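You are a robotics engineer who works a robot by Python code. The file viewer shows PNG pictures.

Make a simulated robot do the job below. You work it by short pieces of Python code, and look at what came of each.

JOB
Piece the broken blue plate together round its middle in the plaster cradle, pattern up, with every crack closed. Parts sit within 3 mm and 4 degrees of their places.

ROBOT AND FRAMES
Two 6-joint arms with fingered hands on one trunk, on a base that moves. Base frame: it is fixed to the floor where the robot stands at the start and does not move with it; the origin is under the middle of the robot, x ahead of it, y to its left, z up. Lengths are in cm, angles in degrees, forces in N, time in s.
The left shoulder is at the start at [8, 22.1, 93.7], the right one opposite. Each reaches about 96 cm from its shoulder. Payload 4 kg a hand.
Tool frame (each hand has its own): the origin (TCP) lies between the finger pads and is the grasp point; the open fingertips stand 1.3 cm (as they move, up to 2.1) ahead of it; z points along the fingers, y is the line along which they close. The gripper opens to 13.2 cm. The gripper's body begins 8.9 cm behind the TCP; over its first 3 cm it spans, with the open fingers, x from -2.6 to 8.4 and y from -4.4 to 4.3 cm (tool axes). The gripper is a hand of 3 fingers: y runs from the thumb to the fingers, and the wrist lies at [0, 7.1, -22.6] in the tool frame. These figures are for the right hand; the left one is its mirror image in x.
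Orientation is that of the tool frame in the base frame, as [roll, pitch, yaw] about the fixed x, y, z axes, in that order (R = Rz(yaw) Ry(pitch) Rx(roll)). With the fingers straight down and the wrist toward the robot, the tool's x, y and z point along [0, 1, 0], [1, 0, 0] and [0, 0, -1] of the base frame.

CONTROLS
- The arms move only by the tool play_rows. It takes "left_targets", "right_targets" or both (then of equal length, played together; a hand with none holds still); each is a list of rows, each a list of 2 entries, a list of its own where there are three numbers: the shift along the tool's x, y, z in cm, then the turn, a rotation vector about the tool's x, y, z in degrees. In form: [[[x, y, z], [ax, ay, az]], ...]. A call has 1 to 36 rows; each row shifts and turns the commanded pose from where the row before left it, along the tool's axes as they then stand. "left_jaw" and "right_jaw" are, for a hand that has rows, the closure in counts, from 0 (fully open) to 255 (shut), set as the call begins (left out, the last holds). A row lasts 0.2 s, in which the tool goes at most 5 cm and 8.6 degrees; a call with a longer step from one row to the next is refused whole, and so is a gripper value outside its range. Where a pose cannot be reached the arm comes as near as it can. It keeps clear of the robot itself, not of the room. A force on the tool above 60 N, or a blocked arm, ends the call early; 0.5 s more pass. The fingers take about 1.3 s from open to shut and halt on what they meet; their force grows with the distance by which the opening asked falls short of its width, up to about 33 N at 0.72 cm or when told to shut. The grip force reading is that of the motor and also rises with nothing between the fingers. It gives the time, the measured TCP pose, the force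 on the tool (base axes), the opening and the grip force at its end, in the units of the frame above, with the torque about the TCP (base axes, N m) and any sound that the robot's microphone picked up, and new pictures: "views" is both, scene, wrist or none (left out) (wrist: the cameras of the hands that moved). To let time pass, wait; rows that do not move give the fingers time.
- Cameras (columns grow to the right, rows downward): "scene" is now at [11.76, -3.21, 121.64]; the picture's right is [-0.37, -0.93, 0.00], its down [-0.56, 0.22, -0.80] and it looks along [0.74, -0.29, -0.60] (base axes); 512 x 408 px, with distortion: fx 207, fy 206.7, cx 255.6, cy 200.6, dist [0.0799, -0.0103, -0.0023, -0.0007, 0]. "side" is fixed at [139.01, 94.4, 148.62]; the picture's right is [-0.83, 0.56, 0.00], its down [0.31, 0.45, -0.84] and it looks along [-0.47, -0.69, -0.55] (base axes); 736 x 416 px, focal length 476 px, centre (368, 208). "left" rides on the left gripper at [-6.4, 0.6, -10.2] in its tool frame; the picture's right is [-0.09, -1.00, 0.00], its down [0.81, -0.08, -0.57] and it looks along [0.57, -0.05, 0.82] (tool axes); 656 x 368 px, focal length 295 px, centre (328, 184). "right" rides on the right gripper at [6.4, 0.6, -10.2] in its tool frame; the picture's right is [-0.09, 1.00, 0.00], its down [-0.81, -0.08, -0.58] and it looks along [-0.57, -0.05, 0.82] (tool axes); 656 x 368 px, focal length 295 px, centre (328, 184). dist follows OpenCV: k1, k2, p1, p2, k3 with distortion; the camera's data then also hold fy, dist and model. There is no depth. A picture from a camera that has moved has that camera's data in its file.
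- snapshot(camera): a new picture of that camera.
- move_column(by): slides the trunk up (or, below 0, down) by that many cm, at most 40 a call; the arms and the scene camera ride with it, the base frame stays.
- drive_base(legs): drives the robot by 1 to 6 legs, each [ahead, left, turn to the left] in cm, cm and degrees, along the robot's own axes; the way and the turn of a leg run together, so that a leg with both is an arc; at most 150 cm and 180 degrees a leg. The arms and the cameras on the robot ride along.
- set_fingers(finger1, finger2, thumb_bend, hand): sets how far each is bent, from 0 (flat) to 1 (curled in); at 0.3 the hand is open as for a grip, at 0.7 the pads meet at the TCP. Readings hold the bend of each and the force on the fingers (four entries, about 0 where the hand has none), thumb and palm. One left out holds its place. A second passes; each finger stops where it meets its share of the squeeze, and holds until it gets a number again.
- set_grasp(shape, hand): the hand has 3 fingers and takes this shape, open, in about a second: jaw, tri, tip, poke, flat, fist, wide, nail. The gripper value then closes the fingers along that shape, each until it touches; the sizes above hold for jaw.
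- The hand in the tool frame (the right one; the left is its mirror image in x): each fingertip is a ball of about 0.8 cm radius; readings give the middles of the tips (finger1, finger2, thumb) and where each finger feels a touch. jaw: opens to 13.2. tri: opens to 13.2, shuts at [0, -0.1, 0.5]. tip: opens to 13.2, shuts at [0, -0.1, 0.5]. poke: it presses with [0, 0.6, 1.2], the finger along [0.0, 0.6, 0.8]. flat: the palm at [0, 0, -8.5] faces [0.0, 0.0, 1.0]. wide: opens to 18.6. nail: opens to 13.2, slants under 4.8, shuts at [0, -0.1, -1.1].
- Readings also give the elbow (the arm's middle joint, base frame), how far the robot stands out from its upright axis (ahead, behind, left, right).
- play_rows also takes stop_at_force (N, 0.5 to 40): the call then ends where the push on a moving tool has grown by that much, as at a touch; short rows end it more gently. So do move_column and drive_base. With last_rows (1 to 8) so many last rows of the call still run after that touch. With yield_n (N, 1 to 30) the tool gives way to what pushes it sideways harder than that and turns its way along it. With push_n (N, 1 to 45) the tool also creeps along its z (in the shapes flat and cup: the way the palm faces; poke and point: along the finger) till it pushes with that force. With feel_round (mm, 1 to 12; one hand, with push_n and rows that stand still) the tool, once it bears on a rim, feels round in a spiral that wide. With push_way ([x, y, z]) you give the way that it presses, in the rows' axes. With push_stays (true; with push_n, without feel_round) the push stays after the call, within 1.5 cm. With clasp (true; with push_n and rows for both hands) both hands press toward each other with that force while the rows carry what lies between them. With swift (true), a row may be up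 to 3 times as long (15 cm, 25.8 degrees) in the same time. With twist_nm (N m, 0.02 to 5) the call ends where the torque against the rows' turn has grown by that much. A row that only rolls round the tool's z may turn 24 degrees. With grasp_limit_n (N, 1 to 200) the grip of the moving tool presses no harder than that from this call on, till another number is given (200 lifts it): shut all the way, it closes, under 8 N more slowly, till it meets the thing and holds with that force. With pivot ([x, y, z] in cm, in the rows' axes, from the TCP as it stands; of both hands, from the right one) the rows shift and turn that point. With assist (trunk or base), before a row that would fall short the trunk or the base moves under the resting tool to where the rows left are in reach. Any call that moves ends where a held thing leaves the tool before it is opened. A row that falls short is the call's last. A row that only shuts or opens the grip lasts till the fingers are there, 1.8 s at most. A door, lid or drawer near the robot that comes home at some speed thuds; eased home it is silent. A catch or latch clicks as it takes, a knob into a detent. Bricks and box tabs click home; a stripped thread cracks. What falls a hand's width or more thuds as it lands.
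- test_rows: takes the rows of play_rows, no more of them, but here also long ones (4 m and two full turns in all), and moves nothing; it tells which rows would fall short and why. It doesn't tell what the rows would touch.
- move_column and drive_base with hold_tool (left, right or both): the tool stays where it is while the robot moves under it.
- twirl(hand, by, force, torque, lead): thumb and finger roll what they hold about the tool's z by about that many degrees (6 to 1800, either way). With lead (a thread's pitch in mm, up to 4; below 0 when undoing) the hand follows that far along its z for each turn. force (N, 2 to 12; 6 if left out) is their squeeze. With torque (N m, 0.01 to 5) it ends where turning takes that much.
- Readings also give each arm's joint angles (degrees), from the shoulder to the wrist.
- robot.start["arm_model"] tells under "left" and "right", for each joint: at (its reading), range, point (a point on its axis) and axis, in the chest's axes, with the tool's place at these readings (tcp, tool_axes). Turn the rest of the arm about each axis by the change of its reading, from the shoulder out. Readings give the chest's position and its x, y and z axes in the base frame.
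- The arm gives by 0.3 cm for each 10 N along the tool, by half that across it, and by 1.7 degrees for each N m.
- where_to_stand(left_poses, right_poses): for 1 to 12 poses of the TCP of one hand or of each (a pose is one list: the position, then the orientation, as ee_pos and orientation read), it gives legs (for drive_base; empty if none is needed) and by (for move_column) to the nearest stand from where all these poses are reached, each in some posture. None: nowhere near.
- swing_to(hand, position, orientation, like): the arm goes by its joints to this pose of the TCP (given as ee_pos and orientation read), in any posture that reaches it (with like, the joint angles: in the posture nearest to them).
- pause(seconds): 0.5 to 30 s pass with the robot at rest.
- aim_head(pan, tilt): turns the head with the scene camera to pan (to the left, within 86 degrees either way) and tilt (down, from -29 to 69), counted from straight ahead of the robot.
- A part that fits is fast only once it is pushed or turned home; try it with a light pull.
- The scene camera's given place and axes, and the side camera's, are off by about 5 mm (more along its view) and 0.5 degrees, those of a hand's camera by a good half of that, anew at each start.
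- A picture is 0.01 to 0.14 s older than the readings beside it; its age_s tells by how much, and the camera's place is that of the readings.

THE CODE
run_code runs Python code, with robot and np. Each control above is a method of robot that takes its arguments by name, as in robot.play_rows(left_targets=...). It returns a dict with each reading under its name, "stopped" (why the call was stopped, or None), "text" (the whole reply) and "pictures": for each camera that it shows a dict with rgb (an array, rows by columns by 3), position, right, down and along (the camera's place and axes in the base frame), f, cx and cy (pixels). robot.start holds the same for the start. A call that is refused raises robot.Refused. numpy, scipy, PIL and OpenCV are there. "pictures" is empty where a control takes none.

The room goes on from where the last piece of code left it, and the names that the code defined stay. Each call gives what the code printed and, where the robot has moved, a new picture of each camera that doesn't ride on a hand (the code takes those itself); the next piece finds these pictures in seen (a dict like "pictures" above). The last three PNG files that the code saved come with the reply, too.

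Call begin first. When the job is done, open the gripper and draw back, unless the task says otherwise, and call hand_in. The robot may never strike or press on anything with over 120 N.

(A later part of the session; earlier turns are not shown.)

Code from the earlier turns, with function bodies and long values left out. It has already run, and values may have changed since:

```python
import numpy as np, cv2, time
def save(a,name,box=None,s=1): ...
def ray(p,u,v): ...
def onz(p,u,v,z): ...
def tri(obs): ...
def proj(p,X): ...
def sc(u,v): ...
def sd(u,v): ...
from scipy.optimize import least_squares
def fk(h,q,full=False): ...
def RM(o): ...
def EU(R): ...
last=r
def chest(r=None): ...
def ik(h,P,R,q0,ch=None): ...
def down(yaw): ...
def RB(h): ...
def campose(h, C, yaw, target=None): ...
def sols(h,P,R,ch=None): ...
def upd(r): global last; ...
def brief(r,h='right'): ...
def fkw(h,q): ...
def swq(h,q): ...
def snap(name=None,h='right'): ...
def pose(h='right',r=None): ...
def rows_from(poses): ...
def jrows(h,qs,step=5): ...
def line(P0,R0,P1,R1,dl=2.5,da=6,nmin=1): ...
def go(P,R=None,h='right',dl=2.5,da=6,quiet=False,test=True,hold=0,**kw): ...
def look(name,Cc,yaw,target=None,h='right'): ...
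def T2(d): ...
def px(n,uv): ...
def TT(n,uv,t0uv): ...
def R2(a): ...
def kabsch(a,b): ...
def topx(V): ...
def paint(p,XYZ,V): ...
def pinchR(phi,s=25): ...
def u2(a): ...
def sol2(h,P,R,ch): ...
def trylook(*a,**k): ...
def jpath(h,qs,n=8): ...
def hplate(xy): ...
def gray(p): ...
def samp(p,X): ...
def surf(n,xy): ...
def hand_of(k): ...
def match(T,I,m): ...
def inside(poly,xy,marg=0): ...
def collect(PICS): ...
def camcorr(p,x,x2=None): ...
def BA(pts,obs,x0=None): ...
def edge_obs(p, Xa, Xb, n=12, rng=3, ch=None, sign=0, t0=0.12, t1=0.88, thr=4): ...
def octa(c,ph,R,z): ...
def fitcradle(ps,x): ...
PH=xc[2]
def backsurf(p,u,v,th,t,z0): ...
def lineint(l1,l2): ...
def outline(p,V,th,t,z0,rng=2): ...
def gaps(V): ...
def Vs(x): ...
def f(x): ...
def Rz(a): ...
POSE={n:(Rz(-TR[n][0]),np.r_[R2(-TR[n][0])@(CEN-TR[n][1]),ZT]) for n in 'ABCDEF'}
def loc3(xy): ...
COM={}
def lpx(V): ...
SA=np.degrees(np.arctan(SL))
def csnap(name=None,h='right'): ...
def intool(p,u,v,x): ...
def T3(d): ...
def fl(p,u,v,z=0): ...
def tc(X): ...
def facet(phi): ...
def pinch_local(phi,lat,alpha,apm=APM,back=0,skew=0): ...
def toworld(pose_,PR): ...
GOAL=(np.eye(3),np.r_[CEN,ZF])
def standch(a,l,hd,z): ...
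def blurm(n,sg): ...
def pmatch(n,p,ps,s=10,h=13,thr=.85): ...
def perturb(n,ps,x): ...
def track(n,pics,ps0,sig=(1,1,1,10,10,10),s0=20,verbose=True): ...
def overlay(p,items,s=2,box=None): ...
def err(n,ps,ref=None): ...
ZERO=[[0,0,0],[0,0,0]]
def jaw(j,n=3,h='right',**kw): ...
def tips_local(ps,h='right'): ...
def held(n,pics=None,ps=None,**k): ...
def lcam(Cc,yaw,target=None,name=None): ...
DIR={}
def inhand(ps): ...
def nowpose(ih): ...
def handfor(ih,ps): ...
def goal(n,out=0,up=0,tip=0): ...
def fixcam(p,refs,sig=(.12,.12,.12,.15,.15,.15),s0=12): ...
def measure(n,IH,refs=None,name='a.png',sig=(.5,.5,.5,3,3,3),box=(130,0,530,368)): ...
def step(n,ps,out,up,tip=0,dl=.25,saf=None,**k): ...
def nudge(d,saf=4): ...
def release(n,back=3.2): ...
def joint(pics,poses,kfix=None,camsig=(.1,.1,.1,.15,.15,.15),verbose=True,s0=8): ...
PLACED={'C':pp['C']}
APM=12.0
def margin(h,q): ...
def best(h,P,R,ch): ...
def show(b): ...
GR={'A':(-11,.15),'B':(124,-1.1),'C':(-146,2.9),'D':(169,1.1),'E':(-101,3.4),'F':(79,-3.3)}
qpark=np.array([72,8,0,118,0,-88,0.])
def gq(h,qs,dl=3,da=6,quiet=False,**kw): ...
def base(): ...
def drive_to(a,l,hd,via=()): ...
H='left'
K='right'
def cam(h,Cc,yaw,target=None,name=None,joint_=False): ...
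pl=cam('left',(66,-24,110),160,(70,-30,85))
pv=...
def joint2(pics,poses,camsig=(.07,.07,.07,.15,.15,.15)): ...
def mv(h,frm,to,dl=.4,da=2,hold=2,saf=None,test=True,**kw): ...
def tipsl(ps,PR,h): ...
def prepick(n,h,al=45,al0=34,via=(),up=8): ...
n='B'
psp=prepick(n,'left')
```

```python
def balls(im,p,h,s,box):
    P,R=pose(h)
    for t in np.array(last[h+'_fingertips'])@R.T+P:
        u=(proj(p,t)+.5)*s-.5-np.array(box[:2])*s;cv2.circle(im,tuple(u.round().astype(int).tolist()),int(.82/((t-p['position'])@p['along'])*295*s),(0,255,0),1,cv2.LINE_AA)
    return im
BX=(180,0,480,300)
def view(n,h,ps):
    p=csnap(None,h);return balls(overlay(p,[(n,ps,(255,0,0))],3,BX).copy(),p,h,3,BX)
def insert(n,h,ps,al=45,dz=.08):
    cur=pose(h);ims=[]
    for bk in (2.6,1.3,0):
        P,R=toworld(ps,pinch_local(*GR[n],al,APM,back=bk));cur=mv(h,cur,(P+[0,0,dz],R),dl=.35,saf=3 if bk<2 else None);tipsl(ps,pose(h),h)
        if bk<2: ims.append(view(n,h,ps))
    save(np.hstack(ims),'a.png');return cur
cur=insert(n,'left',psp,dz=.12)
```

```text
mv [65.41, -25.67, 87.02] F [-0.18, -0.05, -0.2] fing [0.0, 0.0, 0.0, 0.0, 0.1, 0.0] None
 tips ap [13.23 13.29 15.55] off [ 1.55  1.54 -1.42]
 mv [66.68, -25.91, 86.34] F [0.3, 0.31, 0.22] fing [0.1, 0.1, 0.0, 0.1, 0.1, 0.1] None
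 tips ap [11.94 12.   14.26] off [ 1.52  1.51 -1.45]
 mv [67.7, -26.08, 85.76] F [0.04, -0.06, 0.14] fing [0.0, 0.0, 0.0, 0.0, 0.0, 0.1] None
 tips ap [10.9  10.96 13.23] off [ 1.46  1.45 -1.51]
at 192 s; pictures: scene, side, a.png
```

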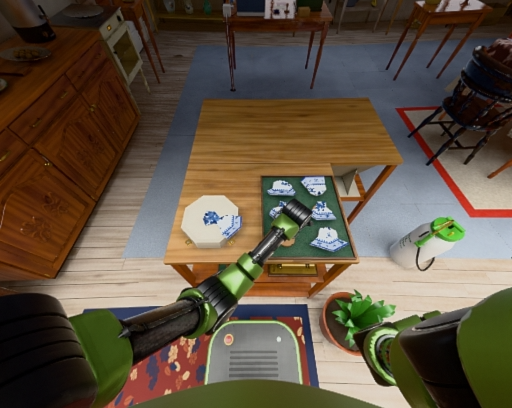

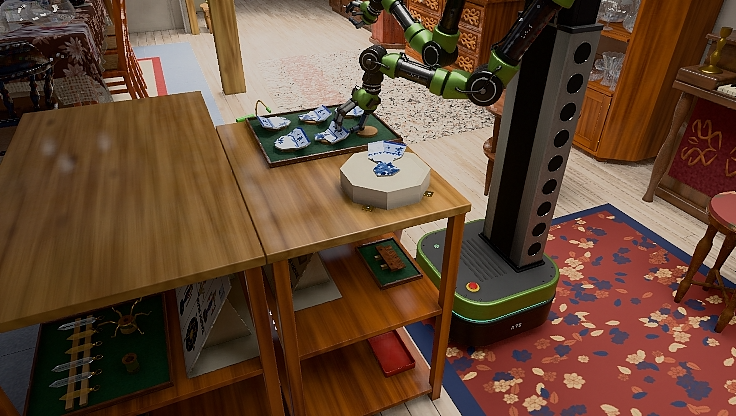

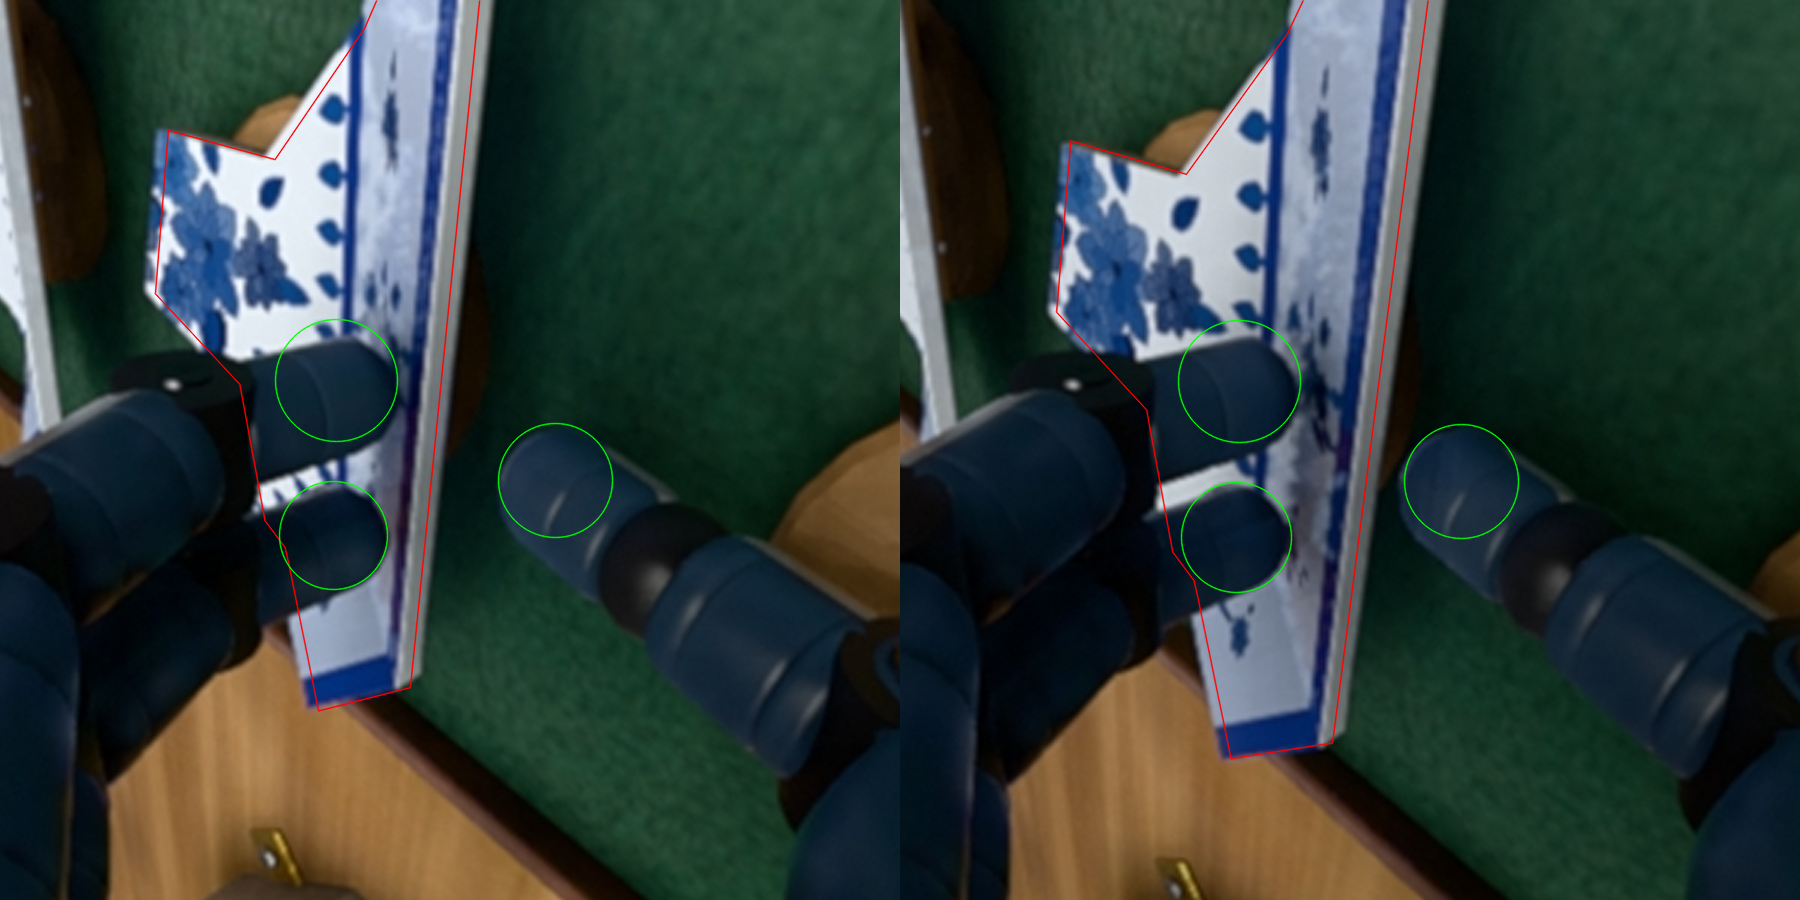

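```python
def centre(n,h,ps,al=45):
    p=csnap(None,h);ps=track(n,[p],ps,sig=(.25,.25,.25,.25,.25,.5),s0=10);tipsl(ps,pose(h),h)
    P,R=toworld(ps,pinch_local(*GR[n],al,APM));P=P+[0,0,.1];cur=pose(h);print(' centre by',P-cur[0])
    if np.linalg.norm(P-cur[0])>.1: cur=mv(h,cur,(P,cur[1]),dl=.2,saf=3)
    return ps,cur
def grip_lift(n,h,ps,cur):
    jaw(255,n=6,h=h,grasp_limit_n=7);print(last.get(h+'_touch'));a=view(n,h,ps)
    ff=last[h+'_finger forces'];assert ff[4]>3 and ff[0]>1 and ff[1]>1 and last[h+'_grip_width']>.08,ff
    P,R=toworld(ps,pinch_local(*GR[n],36,APM));cur=mv(h,cur,(P+[0,0,1.0],R),dl=.3,grasp_limit_n=10)
    P,R=toworld(ps,pinch_local(*GR[n],25,APM));cur=mv(h,cur,(P+[0,0,2.1],R),dl=.3,grasp_limit_n=16)
    P,R=toworld(ps,pinch_local(*GR[n],19,APM));cur=mv(h,cur,(P+[0,0,4],R),dl=.4,hold=3)
    ps2=(ps[0],ps[1]+[0,0,3.95]);print(last.get(h+'_touch'),last[h+'_grip_width'])
    save(np.hstack([a,view(n,h,ps2)]),'a.png');return inhand(ps2,h)
def inhand(ps,h=None):
    P,R=pose(h or H);return R.T@ps[0],R.T@(ps[1]-P)
def nowpose(ih,h=None):
    P,R=pose(h or H);return R@ih[0],R@ih[1]+P
psp,cur=centre(n,'left',psp)
IH=grip_lift(n,'left',psp,cur)
```

```text
track B pts [18] med px 0.07 dx [ 0.09  0.04  0.1   0.05  0.13 -0.05]
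 tips ap [10.99 11.05 13.31] off [ 1.32  1.31 -1.65]
 centre by [0.16 0.03 0.12]
 mv [67.8, -25.92, 85.92] F [-0.18, -0.24, -0.26] fing [0.1, 0.1, 0.0, 0.1, 0.0, 0.0] None
jaw 255 0.28 7.4 [[-1.08, 0.91, 0.53], [1.17, 0.97, 0.47], [0.03, -1.14, 0.37]] [3.2, 3.1, 0.1, 0.0, 6.5, 0.0] [-0.7, -0.1, 0.9] None
[[-1.1, 0.29, 0.71], [1.17, 0.32, 0.63], [-0.03, -0.43, 0.27]]
 mv [67.72, -25.95, 86.81] F [0.43, -0.22, -0.55] fing [4.2, 4.1, 0.1, 0.0, 8.7, 0.0] None
 mv [67.69, -26.05, 87.85] F [0.21, 0.05, -0.88] fing [7.3, 7.0, 0.0, 0.1, 15.2, 0.0] None
 mv [67.74, -25.92, 89.57] F [0.09, 0.02, -1.49] fing [7.4, 7.0, 0.0, 0.0, 15.3, 0.0] None
[[-1.14, 0.22, 0.38], [1.14, 0.42, 0.45], [0.04, -0.17, 0.45]] 0.18
at 200 s; pictures: scene, side, a.png
```

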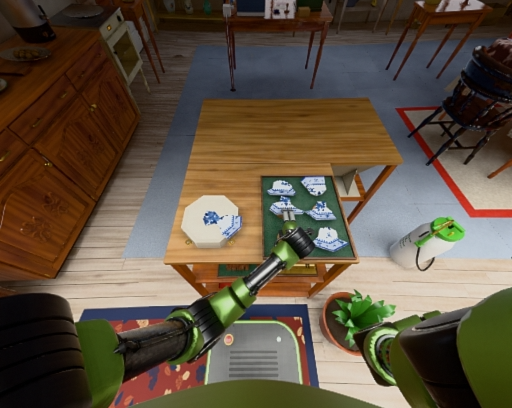

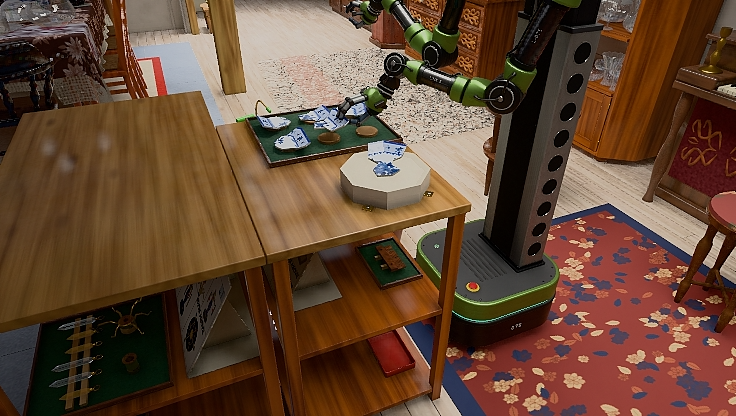

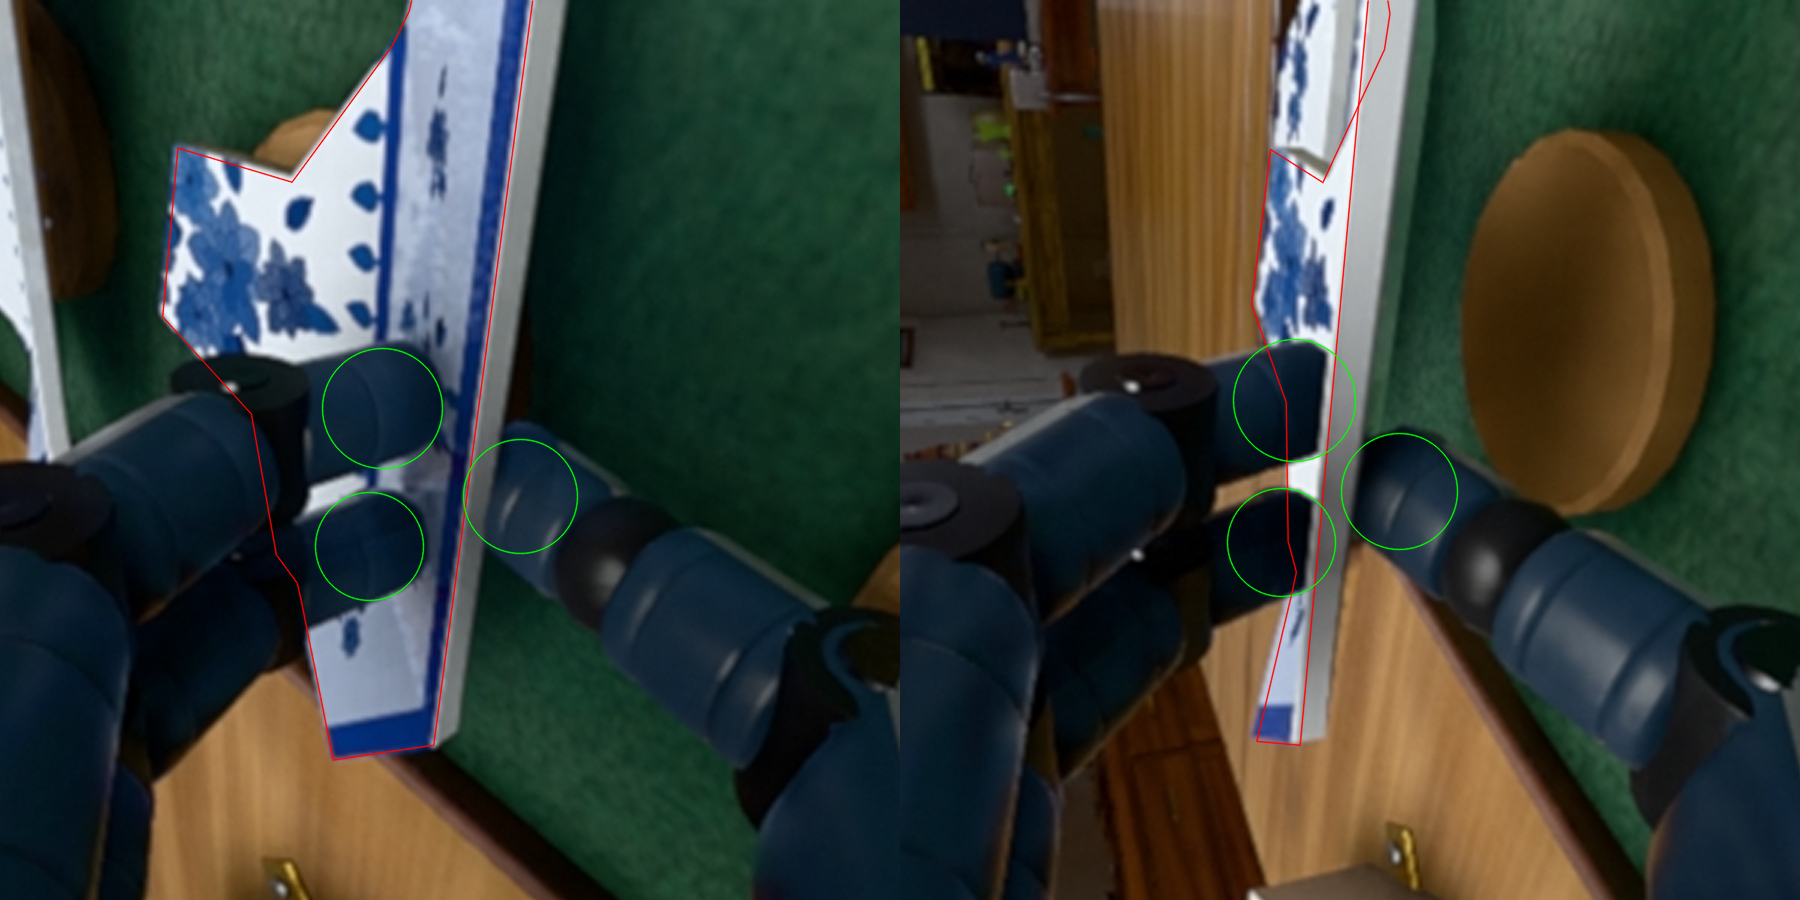

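```python
def carry(n,ih,h,z=97,up=3.0,out=1.0):
    Ph,Rh=handfor(ih,goal(n,out,up));P,R=pose(h)
    if P[2]<z-.5: go([P[0],P[1],z],R,h,dl=1,quiet=True)
    go([Ph[0],Ph[1],z],Rh,h,dl=1.5,da=3,quiet=True)
    go(Ph,Rh,h,dl=.7,hold=2);print(last[h+'_finger forces'])
carry(n,IH,'left')
for Cc in [(70,5,112),(72,2,112)]:
  for yaw in (-60,-45,-30,-15,0):
    P_,R_=campose('right',np.array(Cc,float),yaw,(71,8,87));b=best('right',P_,R_,chest());print(Cc,yaw,P_,show(b),[x.round().tolist() for x in fkw('right',b[0])[2][3:6:2]])
print([x.round().tolist() for x in fkw('left',last['left_joint angles'])[2][3:6:2]])
```

```text
t 211.9 stopped None | pos [66.47, 16.32, 91.02] [108.5, 0.2, 34.3] F [-0.6, 0.4, -1.2] w 0.23 gf 16.1 q [38.9, -9.7, 0.0, 115.0, 32.0, -99.9, -76.6]
[7.4, 6.7, 0.0, 0.0, 14.9, 0.0]
(70, 5, 112) -60 [ 70.72   5.84 100.1 ] x [[36.0, -9.0, 107.0], [58.0, 14.0, 118.0]]
(70, 5, 112) -45 [ 70.86   5.92 100.12] [-54, 26, 94, -25, -75, 166] [[34.0, -12.0, 105.0], [57.0, 9.0, 119.0]]
(70, 5, 112) -30 [ 70.98   6.03 100.14] [-52, 22, 100, -13, -70, 151] [[33.0, -14.0, 103.0], [56.0, 6.0, 118.0]]
(70, 5, 112) -15 [ 71.06   6.17 100.16] [-48, 19, 105, 1, -69, 134] [[32.0, -16.0, 102.0], [56.0, 2.0, 118.0]]
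(70, 5, 112) 0 [ 71.1    6.33 100.18] [-44, 17, 107, 17, -70, 116] [[31.0, -18.0, 102.0], [57.0, -1.0, 118.0]]
(72, 2, 112) -60 [ 71.78   4.22 100.26] x [[37.0, -12.0, 106.0], [61.0, 7.0, 121.0]]
(72, 2, 112) -45 [ 71.92   4.29 100.27] [-49, 26, 97, -15, -76, 165] [[35.0, -14.0, 105.0], [59.0, 5.0, 120.0]]
(72, 2, 112) -30 [ 72.03   4.4  100.3 ] [-46, 22, 102, -4, -72, 151] [[34.0, -16.0, 104.0], [59.0, 2.0, 120.0]]
(72, 2, 112) -15 [ 72.11   4.53 100.32] [-43, 19, 105, 10, -70, 135] [[33.0, -17.0, 103.0], [59.0, -1.0, 119.0]]
(72, 2, 112) 0 [ 72.16   4.68 100.36] [-39, 17, 106, 25, -71, 118] [[32.0, -19.0, 102.0], [59.0, -5.0, 118.0]]
[[26.0, 16.0, 99.0], [56.0, 32.0, 105.0]]
at 212 s; pictures: scene, side
```

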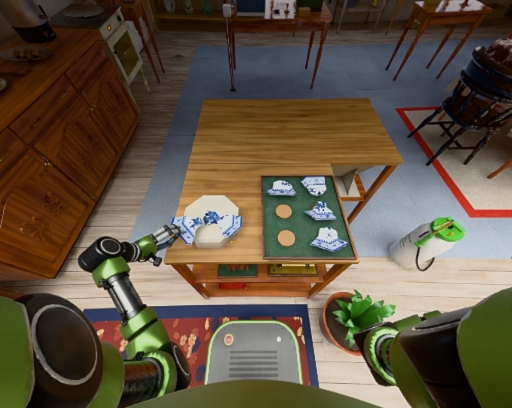

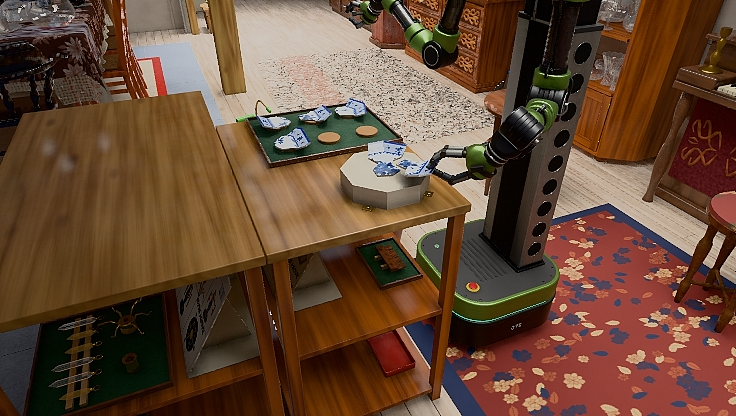

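```python
def camto(h,Cc,yaw,target,via=(),**kw):
    P_,R_=campose(h,np.array(Cc,float),yaw,target);q,mg=best(h,P_,R_,chest());assert mg>0
    qs=[np.array(last[h+'_joint angles'])]+list(via)+[q]
    zs=[fkw(h,a+(b-a)*s)[0][2] for a,b in zip(qs[:-1],qs[1:]) for s in np.linspace(0,1,12)];print('path min z',min(zs));assert min(zs)>min(97,zs[0]-.5)
    gq(h,qs[1:],quiet=True,**kw);go(P_,R_,h,hold=3)
camto('right',(66,3,113),-25,(70,7,87),right_jaw=0)
def measure(n,IH,name='a.png',sig=(.5,.5,.5,3,3,3),box=(130,0,530,368),others=True):
    pl=csnap(None,K);q=fixcam(pl,[('M',GOAL)],sig=(.2,.2,.2,.2,.2,.25),s0=14);ps=track(n,[q],nowpose(IH),sig=sig,s0=16);e=err(n,ps);print(' ERR',n,*e)
    if others:
        for m in PLACED:
            if m!=n and len(pmatch(m,q,PLACED[m],6)[0])>8: print('   placed',m,*err(m,track(m,[q],PLACED[m],sig=(.3,.3,.03,.1,.1,2),s0=8,verbose=False)))
    if name: save(overlay(q,[(n,ps,(255,0,0)),(n,GOAL,(0,200,0))],3,box),name)
    return ps
ps=measure(n,IH)
```

```text
path min z 101.3679599171308
t 224.3 stopped None | pos [68.29, 4.37, 101.45] [-169.4, -37.8, -36.2] F [0.3, 0.3, 0.8] w 13.12 gf 0.1 q [-53.2, 13.6, 0.0, 111.1, -14.3, -66.2, 148.5]
 cam [41] 0.03 [ 0.03  0.13  0.05  0.05 -0.03  0.05]
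 track B pts [31] med px 0.07 dx [ 0.    0.06  0.01 -0.6  -0.8  -0.44]
 ERR B [-0.49  0.99  2.98] [-1.13 -0.69 -0.74]
   placed C [-0.03 -0.07  0.03] [-0.12  0.34 -0.33]
at 224 s; pictures: scene, side, a.png
```

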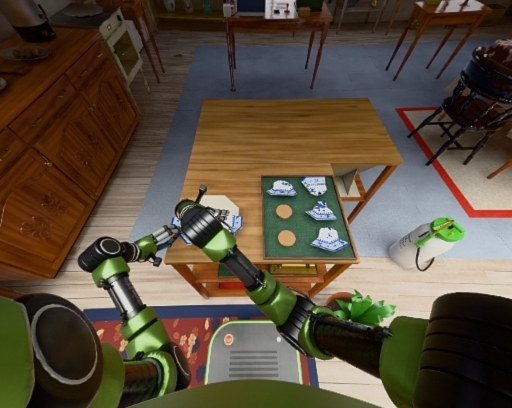

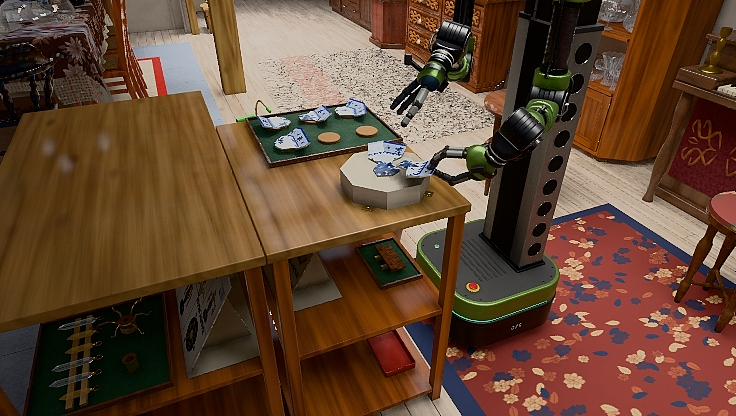

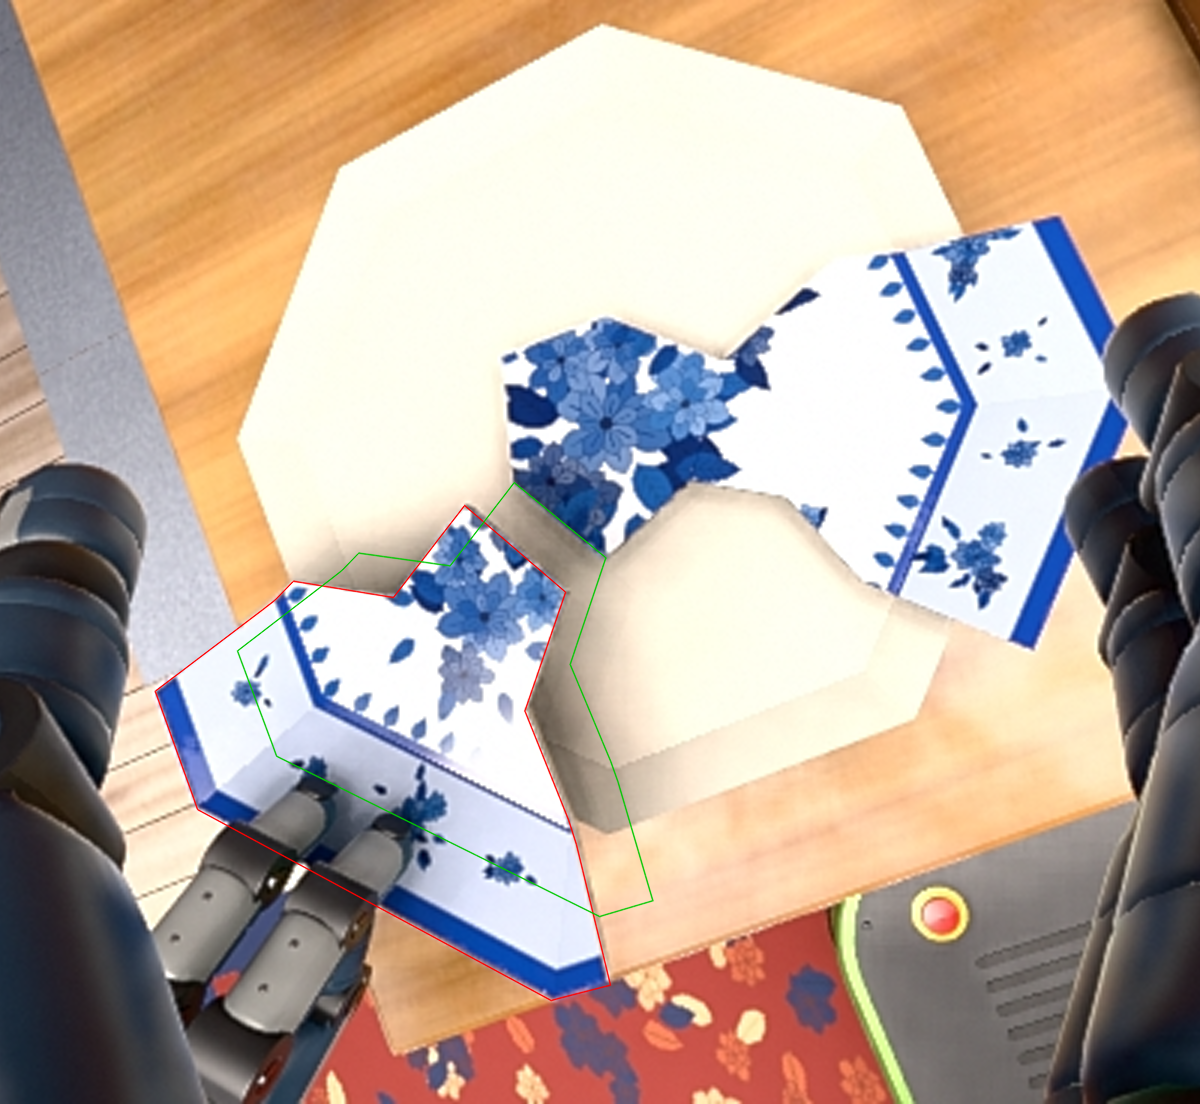

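```python
def FF(): return np.array(last.get(H+'_mean force',last[H+'_contact_force']))
def step(n,ps,out,up,tip=0,dl=.25,saf=None,**k):
    ih=inhand(ps);Ph,Rh=handfor(ih,goal(n,out,up,tip));kw={'stop_at_force':saf} if saf else {}
    go(Ph,Rh,H,dl=dl,da=1,hold=4,quiet=True,**kw);print('step',out,up,'F',FF(),'fing',last[H+'_finger forces'],last['stopped'])
    return measure(n,ih,**k)
def nudge(n,ps,d,rot=0,saf=5,**k):
    ih=inhand(ps);Ph,Rh=handfor(ih,perturb(n,ps,np.r_[d,0,0,rot]))
    go(Ph,Rh,H,dl=.15,da=.5,hold=4,quiet=True,stop_at_force=saf,test=False);print('nudge',np.array(d),rot,'F',FF(),last[H+'_finger forces'],last['stopped']);return measure(n,ih,**k)
def release(n,back=3.2):
    jaw(238,n=3,h=H,grasp_limit_n=16);jaw(226,n=3,h=H)
    ph=PH+22.5+45*facet(GR[n][0]);out=GOAL[0]@np.r_[u2(ph)*np.cos(np.radians(24)),np.sin(np.radians(24))]
    go(pose(H)[0]+out*back,pose(H)[1],H,dl=.5,quiet=True,hold=2)
ps=step(n,ps,.5,.8,dl=.4,others=False,name=None)
ps=step(n,ps,.15,.25,saf=4,others=False,name=None)
ps=step(n,ps,.05,.1,saf=4)
```

```text
step 0.5 0.8 F [-0.13 -0.2  -1.11] fing [7.2, 7.6, 0.0, 0.1, 16.0, 0.0] None
 cam [41] 0.03 [ 0.03  0.13  0.04  0.05 -0.03  0.06]
 track B pts [33] med px 0.05 dx [-0.05 -0.15  0.02 -0.11  0.08  0.01]
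 ERR B [-0.24  0.34  0.82] [-0.13 -0.1   0.16]
step 0.15 0.25 F [-0.06 -0.01 -1.14] fing [7.2, 7.6, 0.1, 0.0, 16.0, 0.1] None
 cam [41] 0.03 [ 0.03  0.13  0.04  0.05 -0.03  0.06]
 track B pts [33] med px 0.05 dx [-0.22  0.    0.07 -0.14 -0.09 -0.2 ]
 ERR B [-0.07  0.11  0.3 ] [-0.19 -0.14  0.17]
step 0.05 0.1 F [0.38 0.08 0.09] fing [7.4, 8.1, 0.0, 0.0, 14.8, 0.0] None
 cam [41] 0.03 [ 0.03  0.13  0.05  0.05 -0.03  0.06]
 track B pts [35] med px 0.05 dx [ 0.14  0.1  -0.03 -0.44  0.31  0.45]
 ERR B [-0.03  0.07  0.12] [-0.33  0.26  0.02]
   placed C [-0.03 -0.07  0.02] [-0.13  0.35 -0.32]
at 230 s; pictures: scene, side, a.png
```

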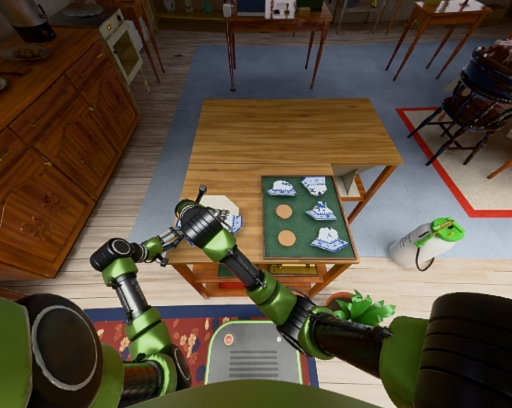

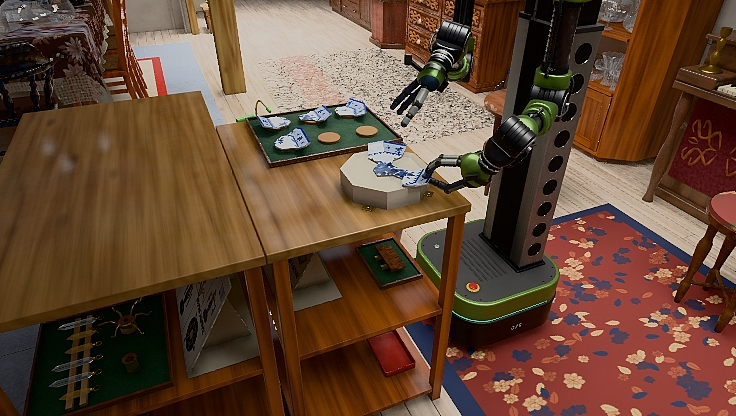

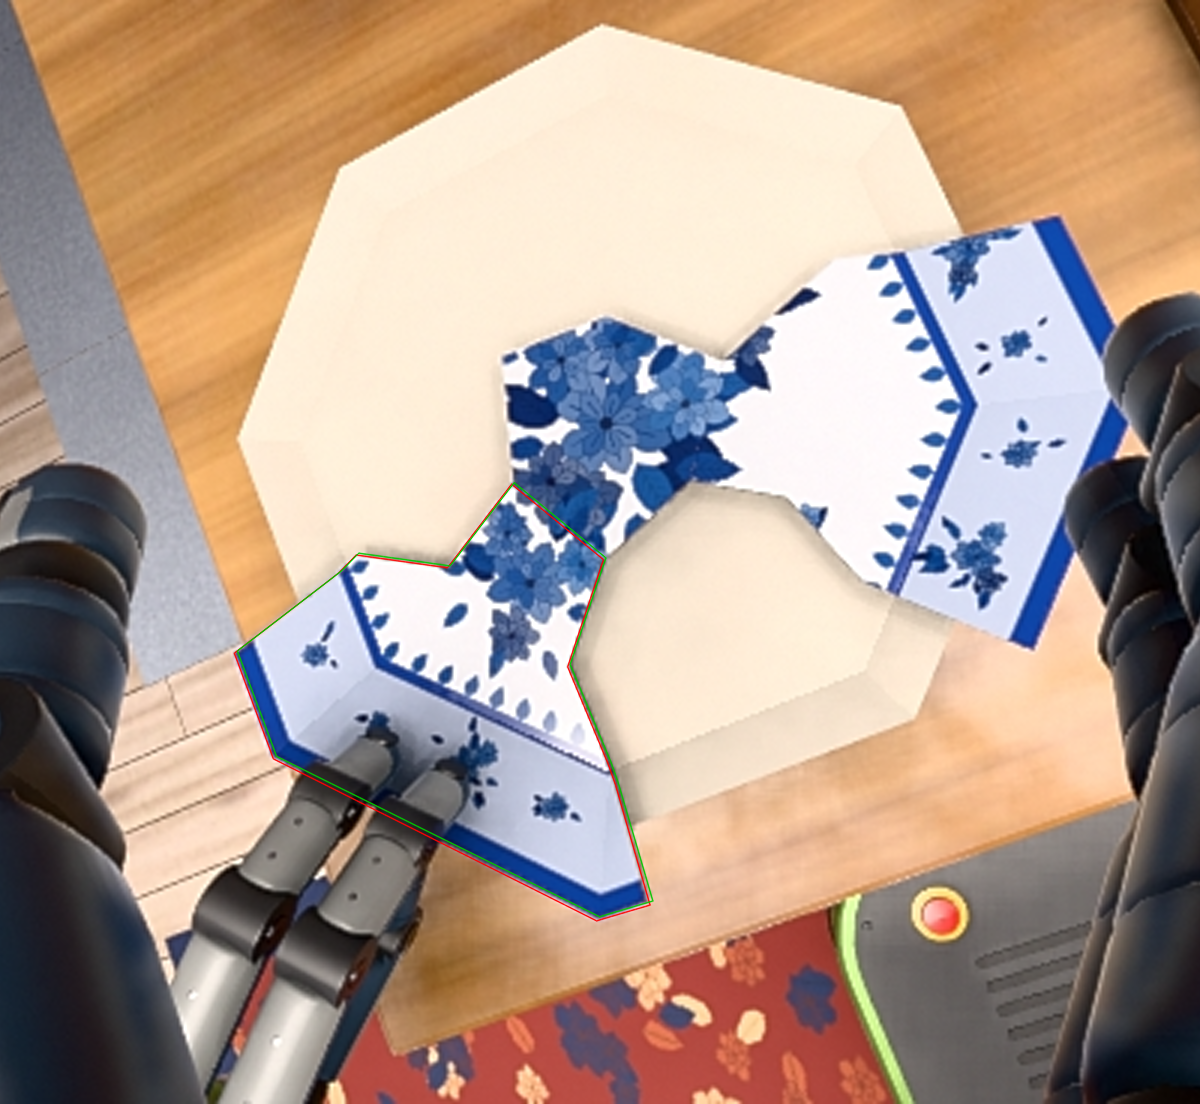

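```python
ps=nudge(n,ps,np.r_[-.1*u2(DIR[n]),-.02],name=None)
ps=nudge(n,ps,np.r_[-.08*u2(DIR[n]),-.0],name=None)
```

```text
nudge [ 0.05 -0.09 -0.02] 0 F [-1.02  2.33  1.61] [7.5, 8.4, 0.0, 0.0, 15.5, 0.0] None
 cam [41] 0.02 [-0.14  0.02 -0.05  0.01  0.06  0.05]
 track B pts [35] med px 0.05 dx [-0.01  0.02  0.01  0.    0.01  0.14]
 ERR B [-0.03  0.06  0.11] [-0.33  0.27  0.16]
   placed C [-0.03 -0.07  0.02] [-0.12  0.34 -0.32]
nudge [ 0.04 -0.07 -0.  ] 0 F [-1.31  2.43  1.42] [7.2, 8.4, 0.1, 0.1, 15.8, 0.1] None
 cam [41] 0.03 [-0.15  0.02 -0.05  0.    0.04  0.05]
 track B pts [35] med px 0.06 dx [-0.   -0.    0.01  0.06  0.07  0.01]
 ERR B [-0.03  0.06  0.12] [-0.27  0.34  0.16]
   placed C [-0.03 -0.07  0.03] [-0.12  0.34 -0.33]
at 232 s; pictures: scene, side
```

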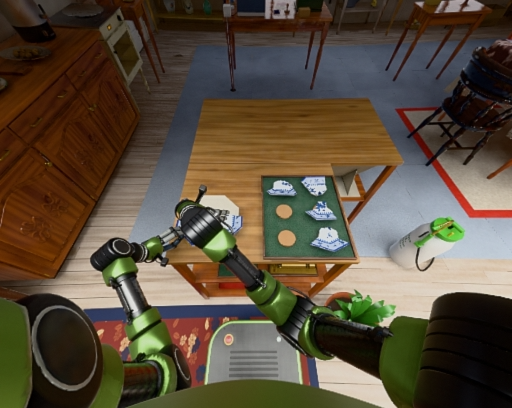

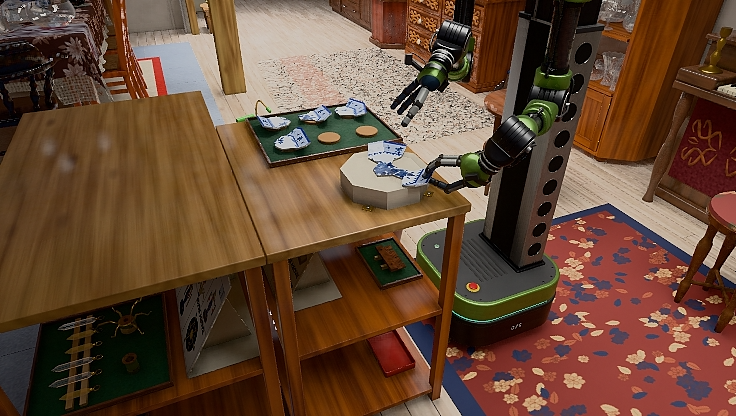

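```python
ps=nudge(n,ps,np.r_[.05*u2(DIR[n]),.02],name=None,others=False)
release(n)
def survey(ns=None,name='a.png',h=None):
    q=fixcam(csnap(None,h or K),[('M',GOAL)],sig=(.2,.2,.2,.2,.2,.25),s0=14)
    for m in ns or list(PLACED):
        PLACED[m]=track(m,[q],PLACED.get(m,GOAL),sig=(.4,.4,.05,.3,.3,3),s0=12,verbose=False);e=err(m,PLACED[m]);print('  ',m,'radial',(e[0][:2]@u2(DIR[m])).round(2),'side',(e[0][:2]@u2(DIR[m]+90)).round(2),'z',e[0][2].round(2),'rot',e[1])
    if name: save(overlay(q,[],3,(130,0,530,368)),name)
    return q
PLACED['B']=ps;survey()
```

```text
nudge [-0.02  0.04  0.02] 0 F [-1.43  3.5   0.07] [6.7, 8.1, 0.0, 0.1, 16.7, 0.0] None
 cam [41] 0.02 [-0.15  0.02 -0.05  0.    0.05  0.04]
 track B pts [35] med px 0.05 dx [ 0.   -0.01  0.   -0.13 -0.14  0.01]
 ERR B [-0.03  0.06  0.12] [-0.24  0.31  0.18]
jaw 238 0.78 0.1 [[-1.14, 0.92, 0.44], [1.15, 0.94, 0.52], [-0.07, -1.2, 0.43]] [0.0, 0.0, 0.0, 0.1, 0.5, 0.0] [-0.9, -0.2, 0.0] None
jaw 226 1.68 0.0 [[-1.23, 1.48, 0.53], [1.22, 1.57, 0.61], [0.06, -1.69, 0.37]] [0.0, 0.0, 0.0, 0.1, 0.0, 0.0] [-0.9, 0.8, -0.7] None
 cam [41] 0.03 [-0.15  0.02 -0.05  0.01  0.05  0.05]
   C radial 0.07 side 0.02 z 0.03 rot [ 0.17  0.4  -0.34]
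   B radial 0.06 side -0.01 z 0.12 rot [-0.    0.49  0.09]
at 238 s; pictures: scene, side, a.png
```

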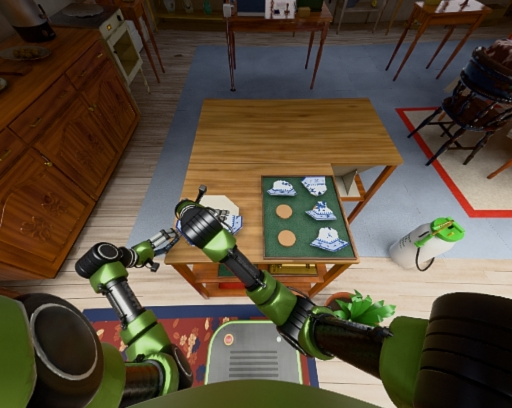

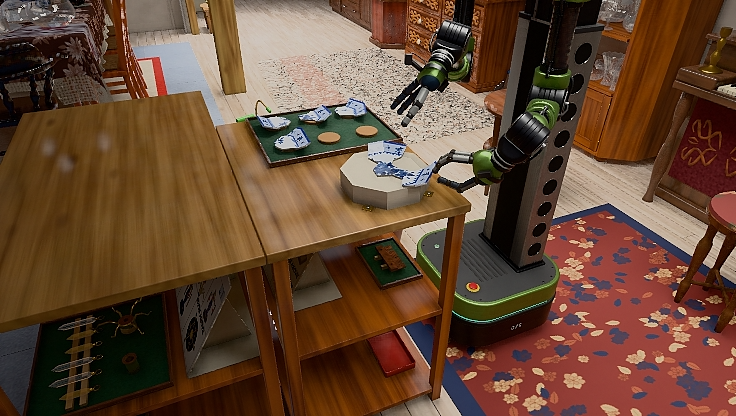

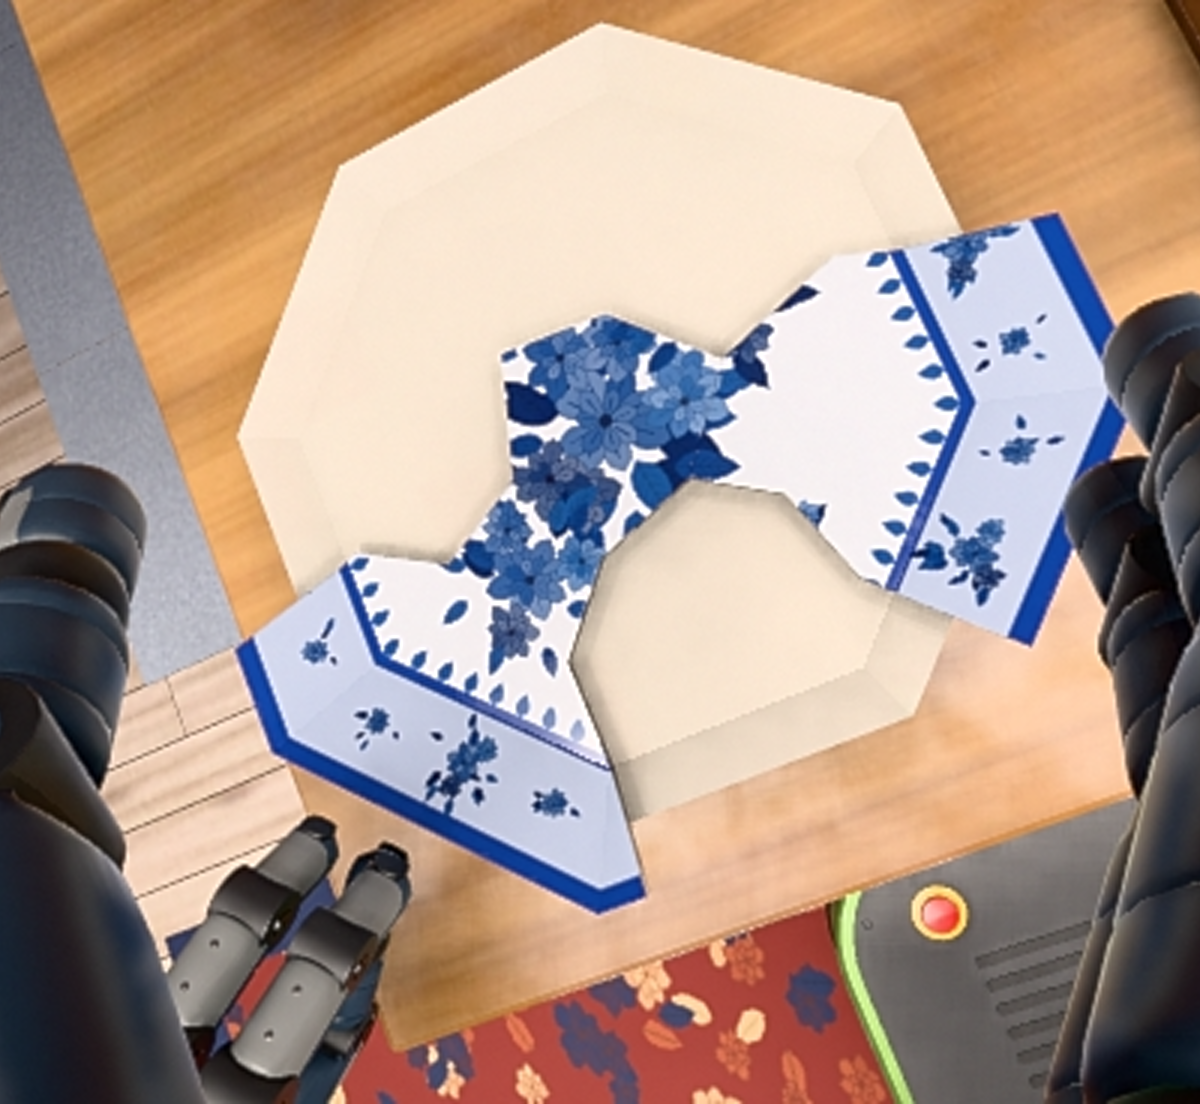

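```python
def clear(n,h,z=99):
    ph=PH+22.5+45*facet(GR[n][0]);P,R=pose(h);go(P+np.r_[1.5*u2(ph),3],R,h,dl=1,quiet=True);P,R=pose(h);go([P[0],P[1],z],R,h,dl=1.5,quiet=True)
jpath('right',[last['right_joint angles'],qpark],5)
gq('right',[qpark])
clear(n,'left')
n='F'
P1,R1=toworld(POSE[n],pinch_local(*GR[n],34,APM,back=3));q,mg=best('left',P1+[0,0,12],R1,chest());print(q,mg)
jpath('left',[last['left_joint angles'],q],8)
```

```text
tcp [ 68.   5. 101.] elb [ 29. -17. 101.] wr [ 51.   3. 118.]
  tcp [ 77. -21. 103.] elb [ 31. -22. 101.] wr [ 60. -13. 118.]
  tcp [ 75. -45. 105.] elb [ 31. -27. 101.] wr [ 60. -31. 117.]
  tcp [ 64. -66. 106.] elb [ 28. -31. 101.] wr [ 54. -48. 117.]
  tcp [ 47. -79. 107.] elb [ 25. -34. 100.] wr [ 41. -59. 117.]
  tcp [ 27. -85. 106.] elb [ 21. -35. 100.] wr [ 24. -64. 117.]
t 249.2 stopped None | pos [26.99, -84.92, 105.4] [102.2, -0.1, 6.8] F [-0.2, 1.1, -0.1] w 13.12 gf 0.1 q [72.2, 7.6, 0.0, 117.8, 0.1, -87.5, 0.2]
[ -73.43   47.72    0.     54.15  -16.11 -104.18   96.48] 10.822121534248012
  tcp [65. 19. 99.] elb [27. 17. 99.] wr [ 54.  34. 113.]
  tcp [72. 15. 96.] elb [32. 19. 99.] wr [ 62.  29. 112.]
  tcp [77.  8. 93.] elb [ 36.  18. 100.] wr [ 69.  20. 111.]
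  tcp [81. -0. 91.] elb [ 40.  15. 101.] wr [ 73.   9. 111.]
  tcp [ 81. -10.  90.] elb [ 43.  10. 103.] wr [ 73.  -4. 112.]
  tcp [ 78. -20.  91.] elb [ 44.   4. 105.] wr [ 69. -18. 113.]
  tcp [ 71. -29.  93.] elb [ 42.  -2. 108.] wr [ 61. -30. 114.]
  tcp [ 61. -37.  96.] elb [ 37.  -8. 111.] wr [ 49. -40. 116.]
  tcp [ 48. -43.  99.] elb [ 31. -13. 114.] wr [ 34. -47. 118.]
at 253 s; pictures: scene, side
```

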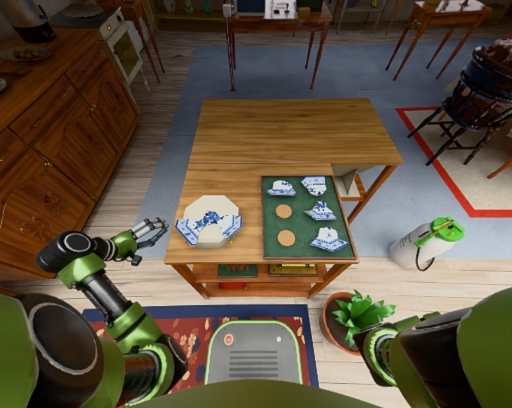

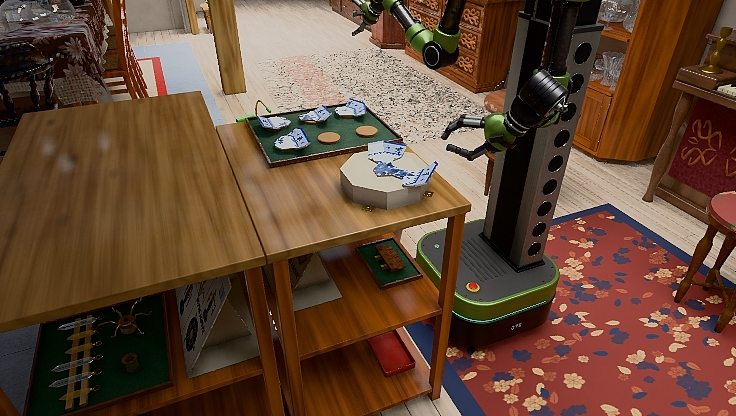

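```python
def over(n,h,z=99):
    P1,R1=toworld(POSE[n],pinch_local(*GR[n],22,APM,back=3));go([P1[0],P1[1],z],R1,h,dl=2.5,da=5)
over(n,'left')
psp=prepick(n,'left')
```

```text
Traceback (most recent call last):
  File "code63", line 4, in <module>
    over(n,'left')
    ~~~~^^^^^^^^^^
  File "code63", line 3, in over
    P1,R1=toworld(POSE[n],pinch_local(*GR[n],22,APM,back=3));go([P1[0],P1[1],z],R1,h,dl=2.5,da=5)
                                                             ~~^^^^^^^^^^^^^^^^^^^^^^^^^^^^^^^^^^
  File "code13", line 12, in go
    if 'every row is in reach' not in tt: raise RuntimeError(tt)
                                          ^^^^^^^^^^^^^^^^^^^^^^
RuntimeError: left hand would fall short: row 5, 6, 7, 8, 9, 10, 11, 12, 13, 14, 15, 16, 17, 18, 19, 20, 21, 22, 23, 24, 25, 26 (row 5: the arm would meet the robot's body; short by 1.7 cm and 2.0 degrees; another posture of the arm reaches the last pose; with assist the robot looks for a place from which the rows are in reach)
left fingertips at the last pose, as now bent (base frame): [[49.7, -43.6, 100.5], [49.1, -41.3, 100.5], [48.0, -42.8, 97.5]]
at 253 s; pictures: scene, side
```

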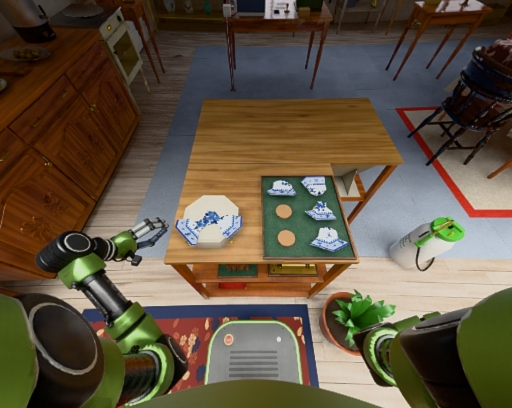

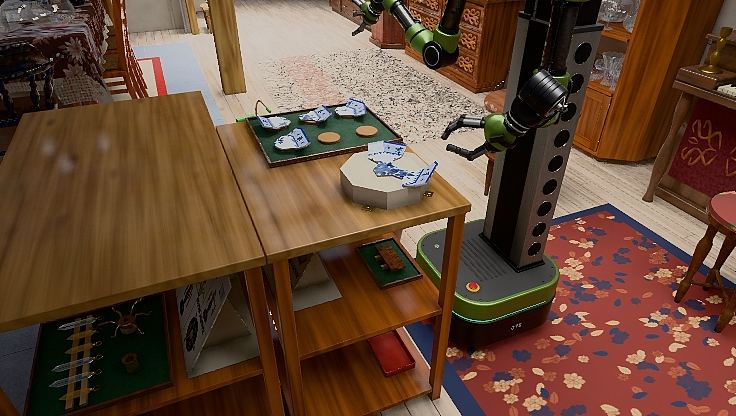

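```python
go([78,2,101],pinchR(140,20),'left',dl=2.5,da=5)
go([68,-25,101],pinchR(170,20),'left',dl=2.5,da=5)
over(n,'left')
psp=prepick(n,'left')
```

```text
t 255.4 stopped None | pos [77.97, 2.12, 100.99] [110.4, 0.2, 50.0] F [0.4, -0.3, 0.9] w 1.7 gf 0.1 q [5.7, 2.0, 0.0, 121.5, 16.7, -98.2, -28.6]
t 258.5 stopped None | pos [67.9, -25.02, 101.07] [110.0, 0.3, 79.9] F [0.5, -0.4, -0.3] w 1.7 gf 0.0 q [-50.4, 14.2, 0.0, 105.9, -23.0, -99.1, 43.4]
t 261.4 stopped None | pos [48.56, -42.88, 98.86] [111.9, -0.2, 105.6] F [0.5, 0.6, 0.5] w 1.7 gf 0.0 q [-76.6, 48.9, 0.0, 45.2, -27.8, -99.8, 99.7]
path min z 95.13303330295625
t 262.6 stopped None | pos [48.5, -42.79, 95.48] [124.2, 0.2, 106.0] F [-0.2, 0.3, -0.1] w 1.7 gf 0.0 q [-73.5, 46.6, 0.0, 49.8, -15.8, -98.6, 98.5]
t 264.8 stopped None | pos [48.52, -42.73, 87.52] [134.8, -0.2, 105.9] F [0.1, -0.3, 0.5] w 1.7 gf 0.0 q [-70.2, 46.5, 0.0, 40.9, -5.1, -88.1, 97.2]
 track F pts [21] med px 0.1 dx [ 0.03  0.34 -0.23 -0.38  0.05 -0.1 ]
1.7
at 265 s; pictures: scene, side, a.png
```

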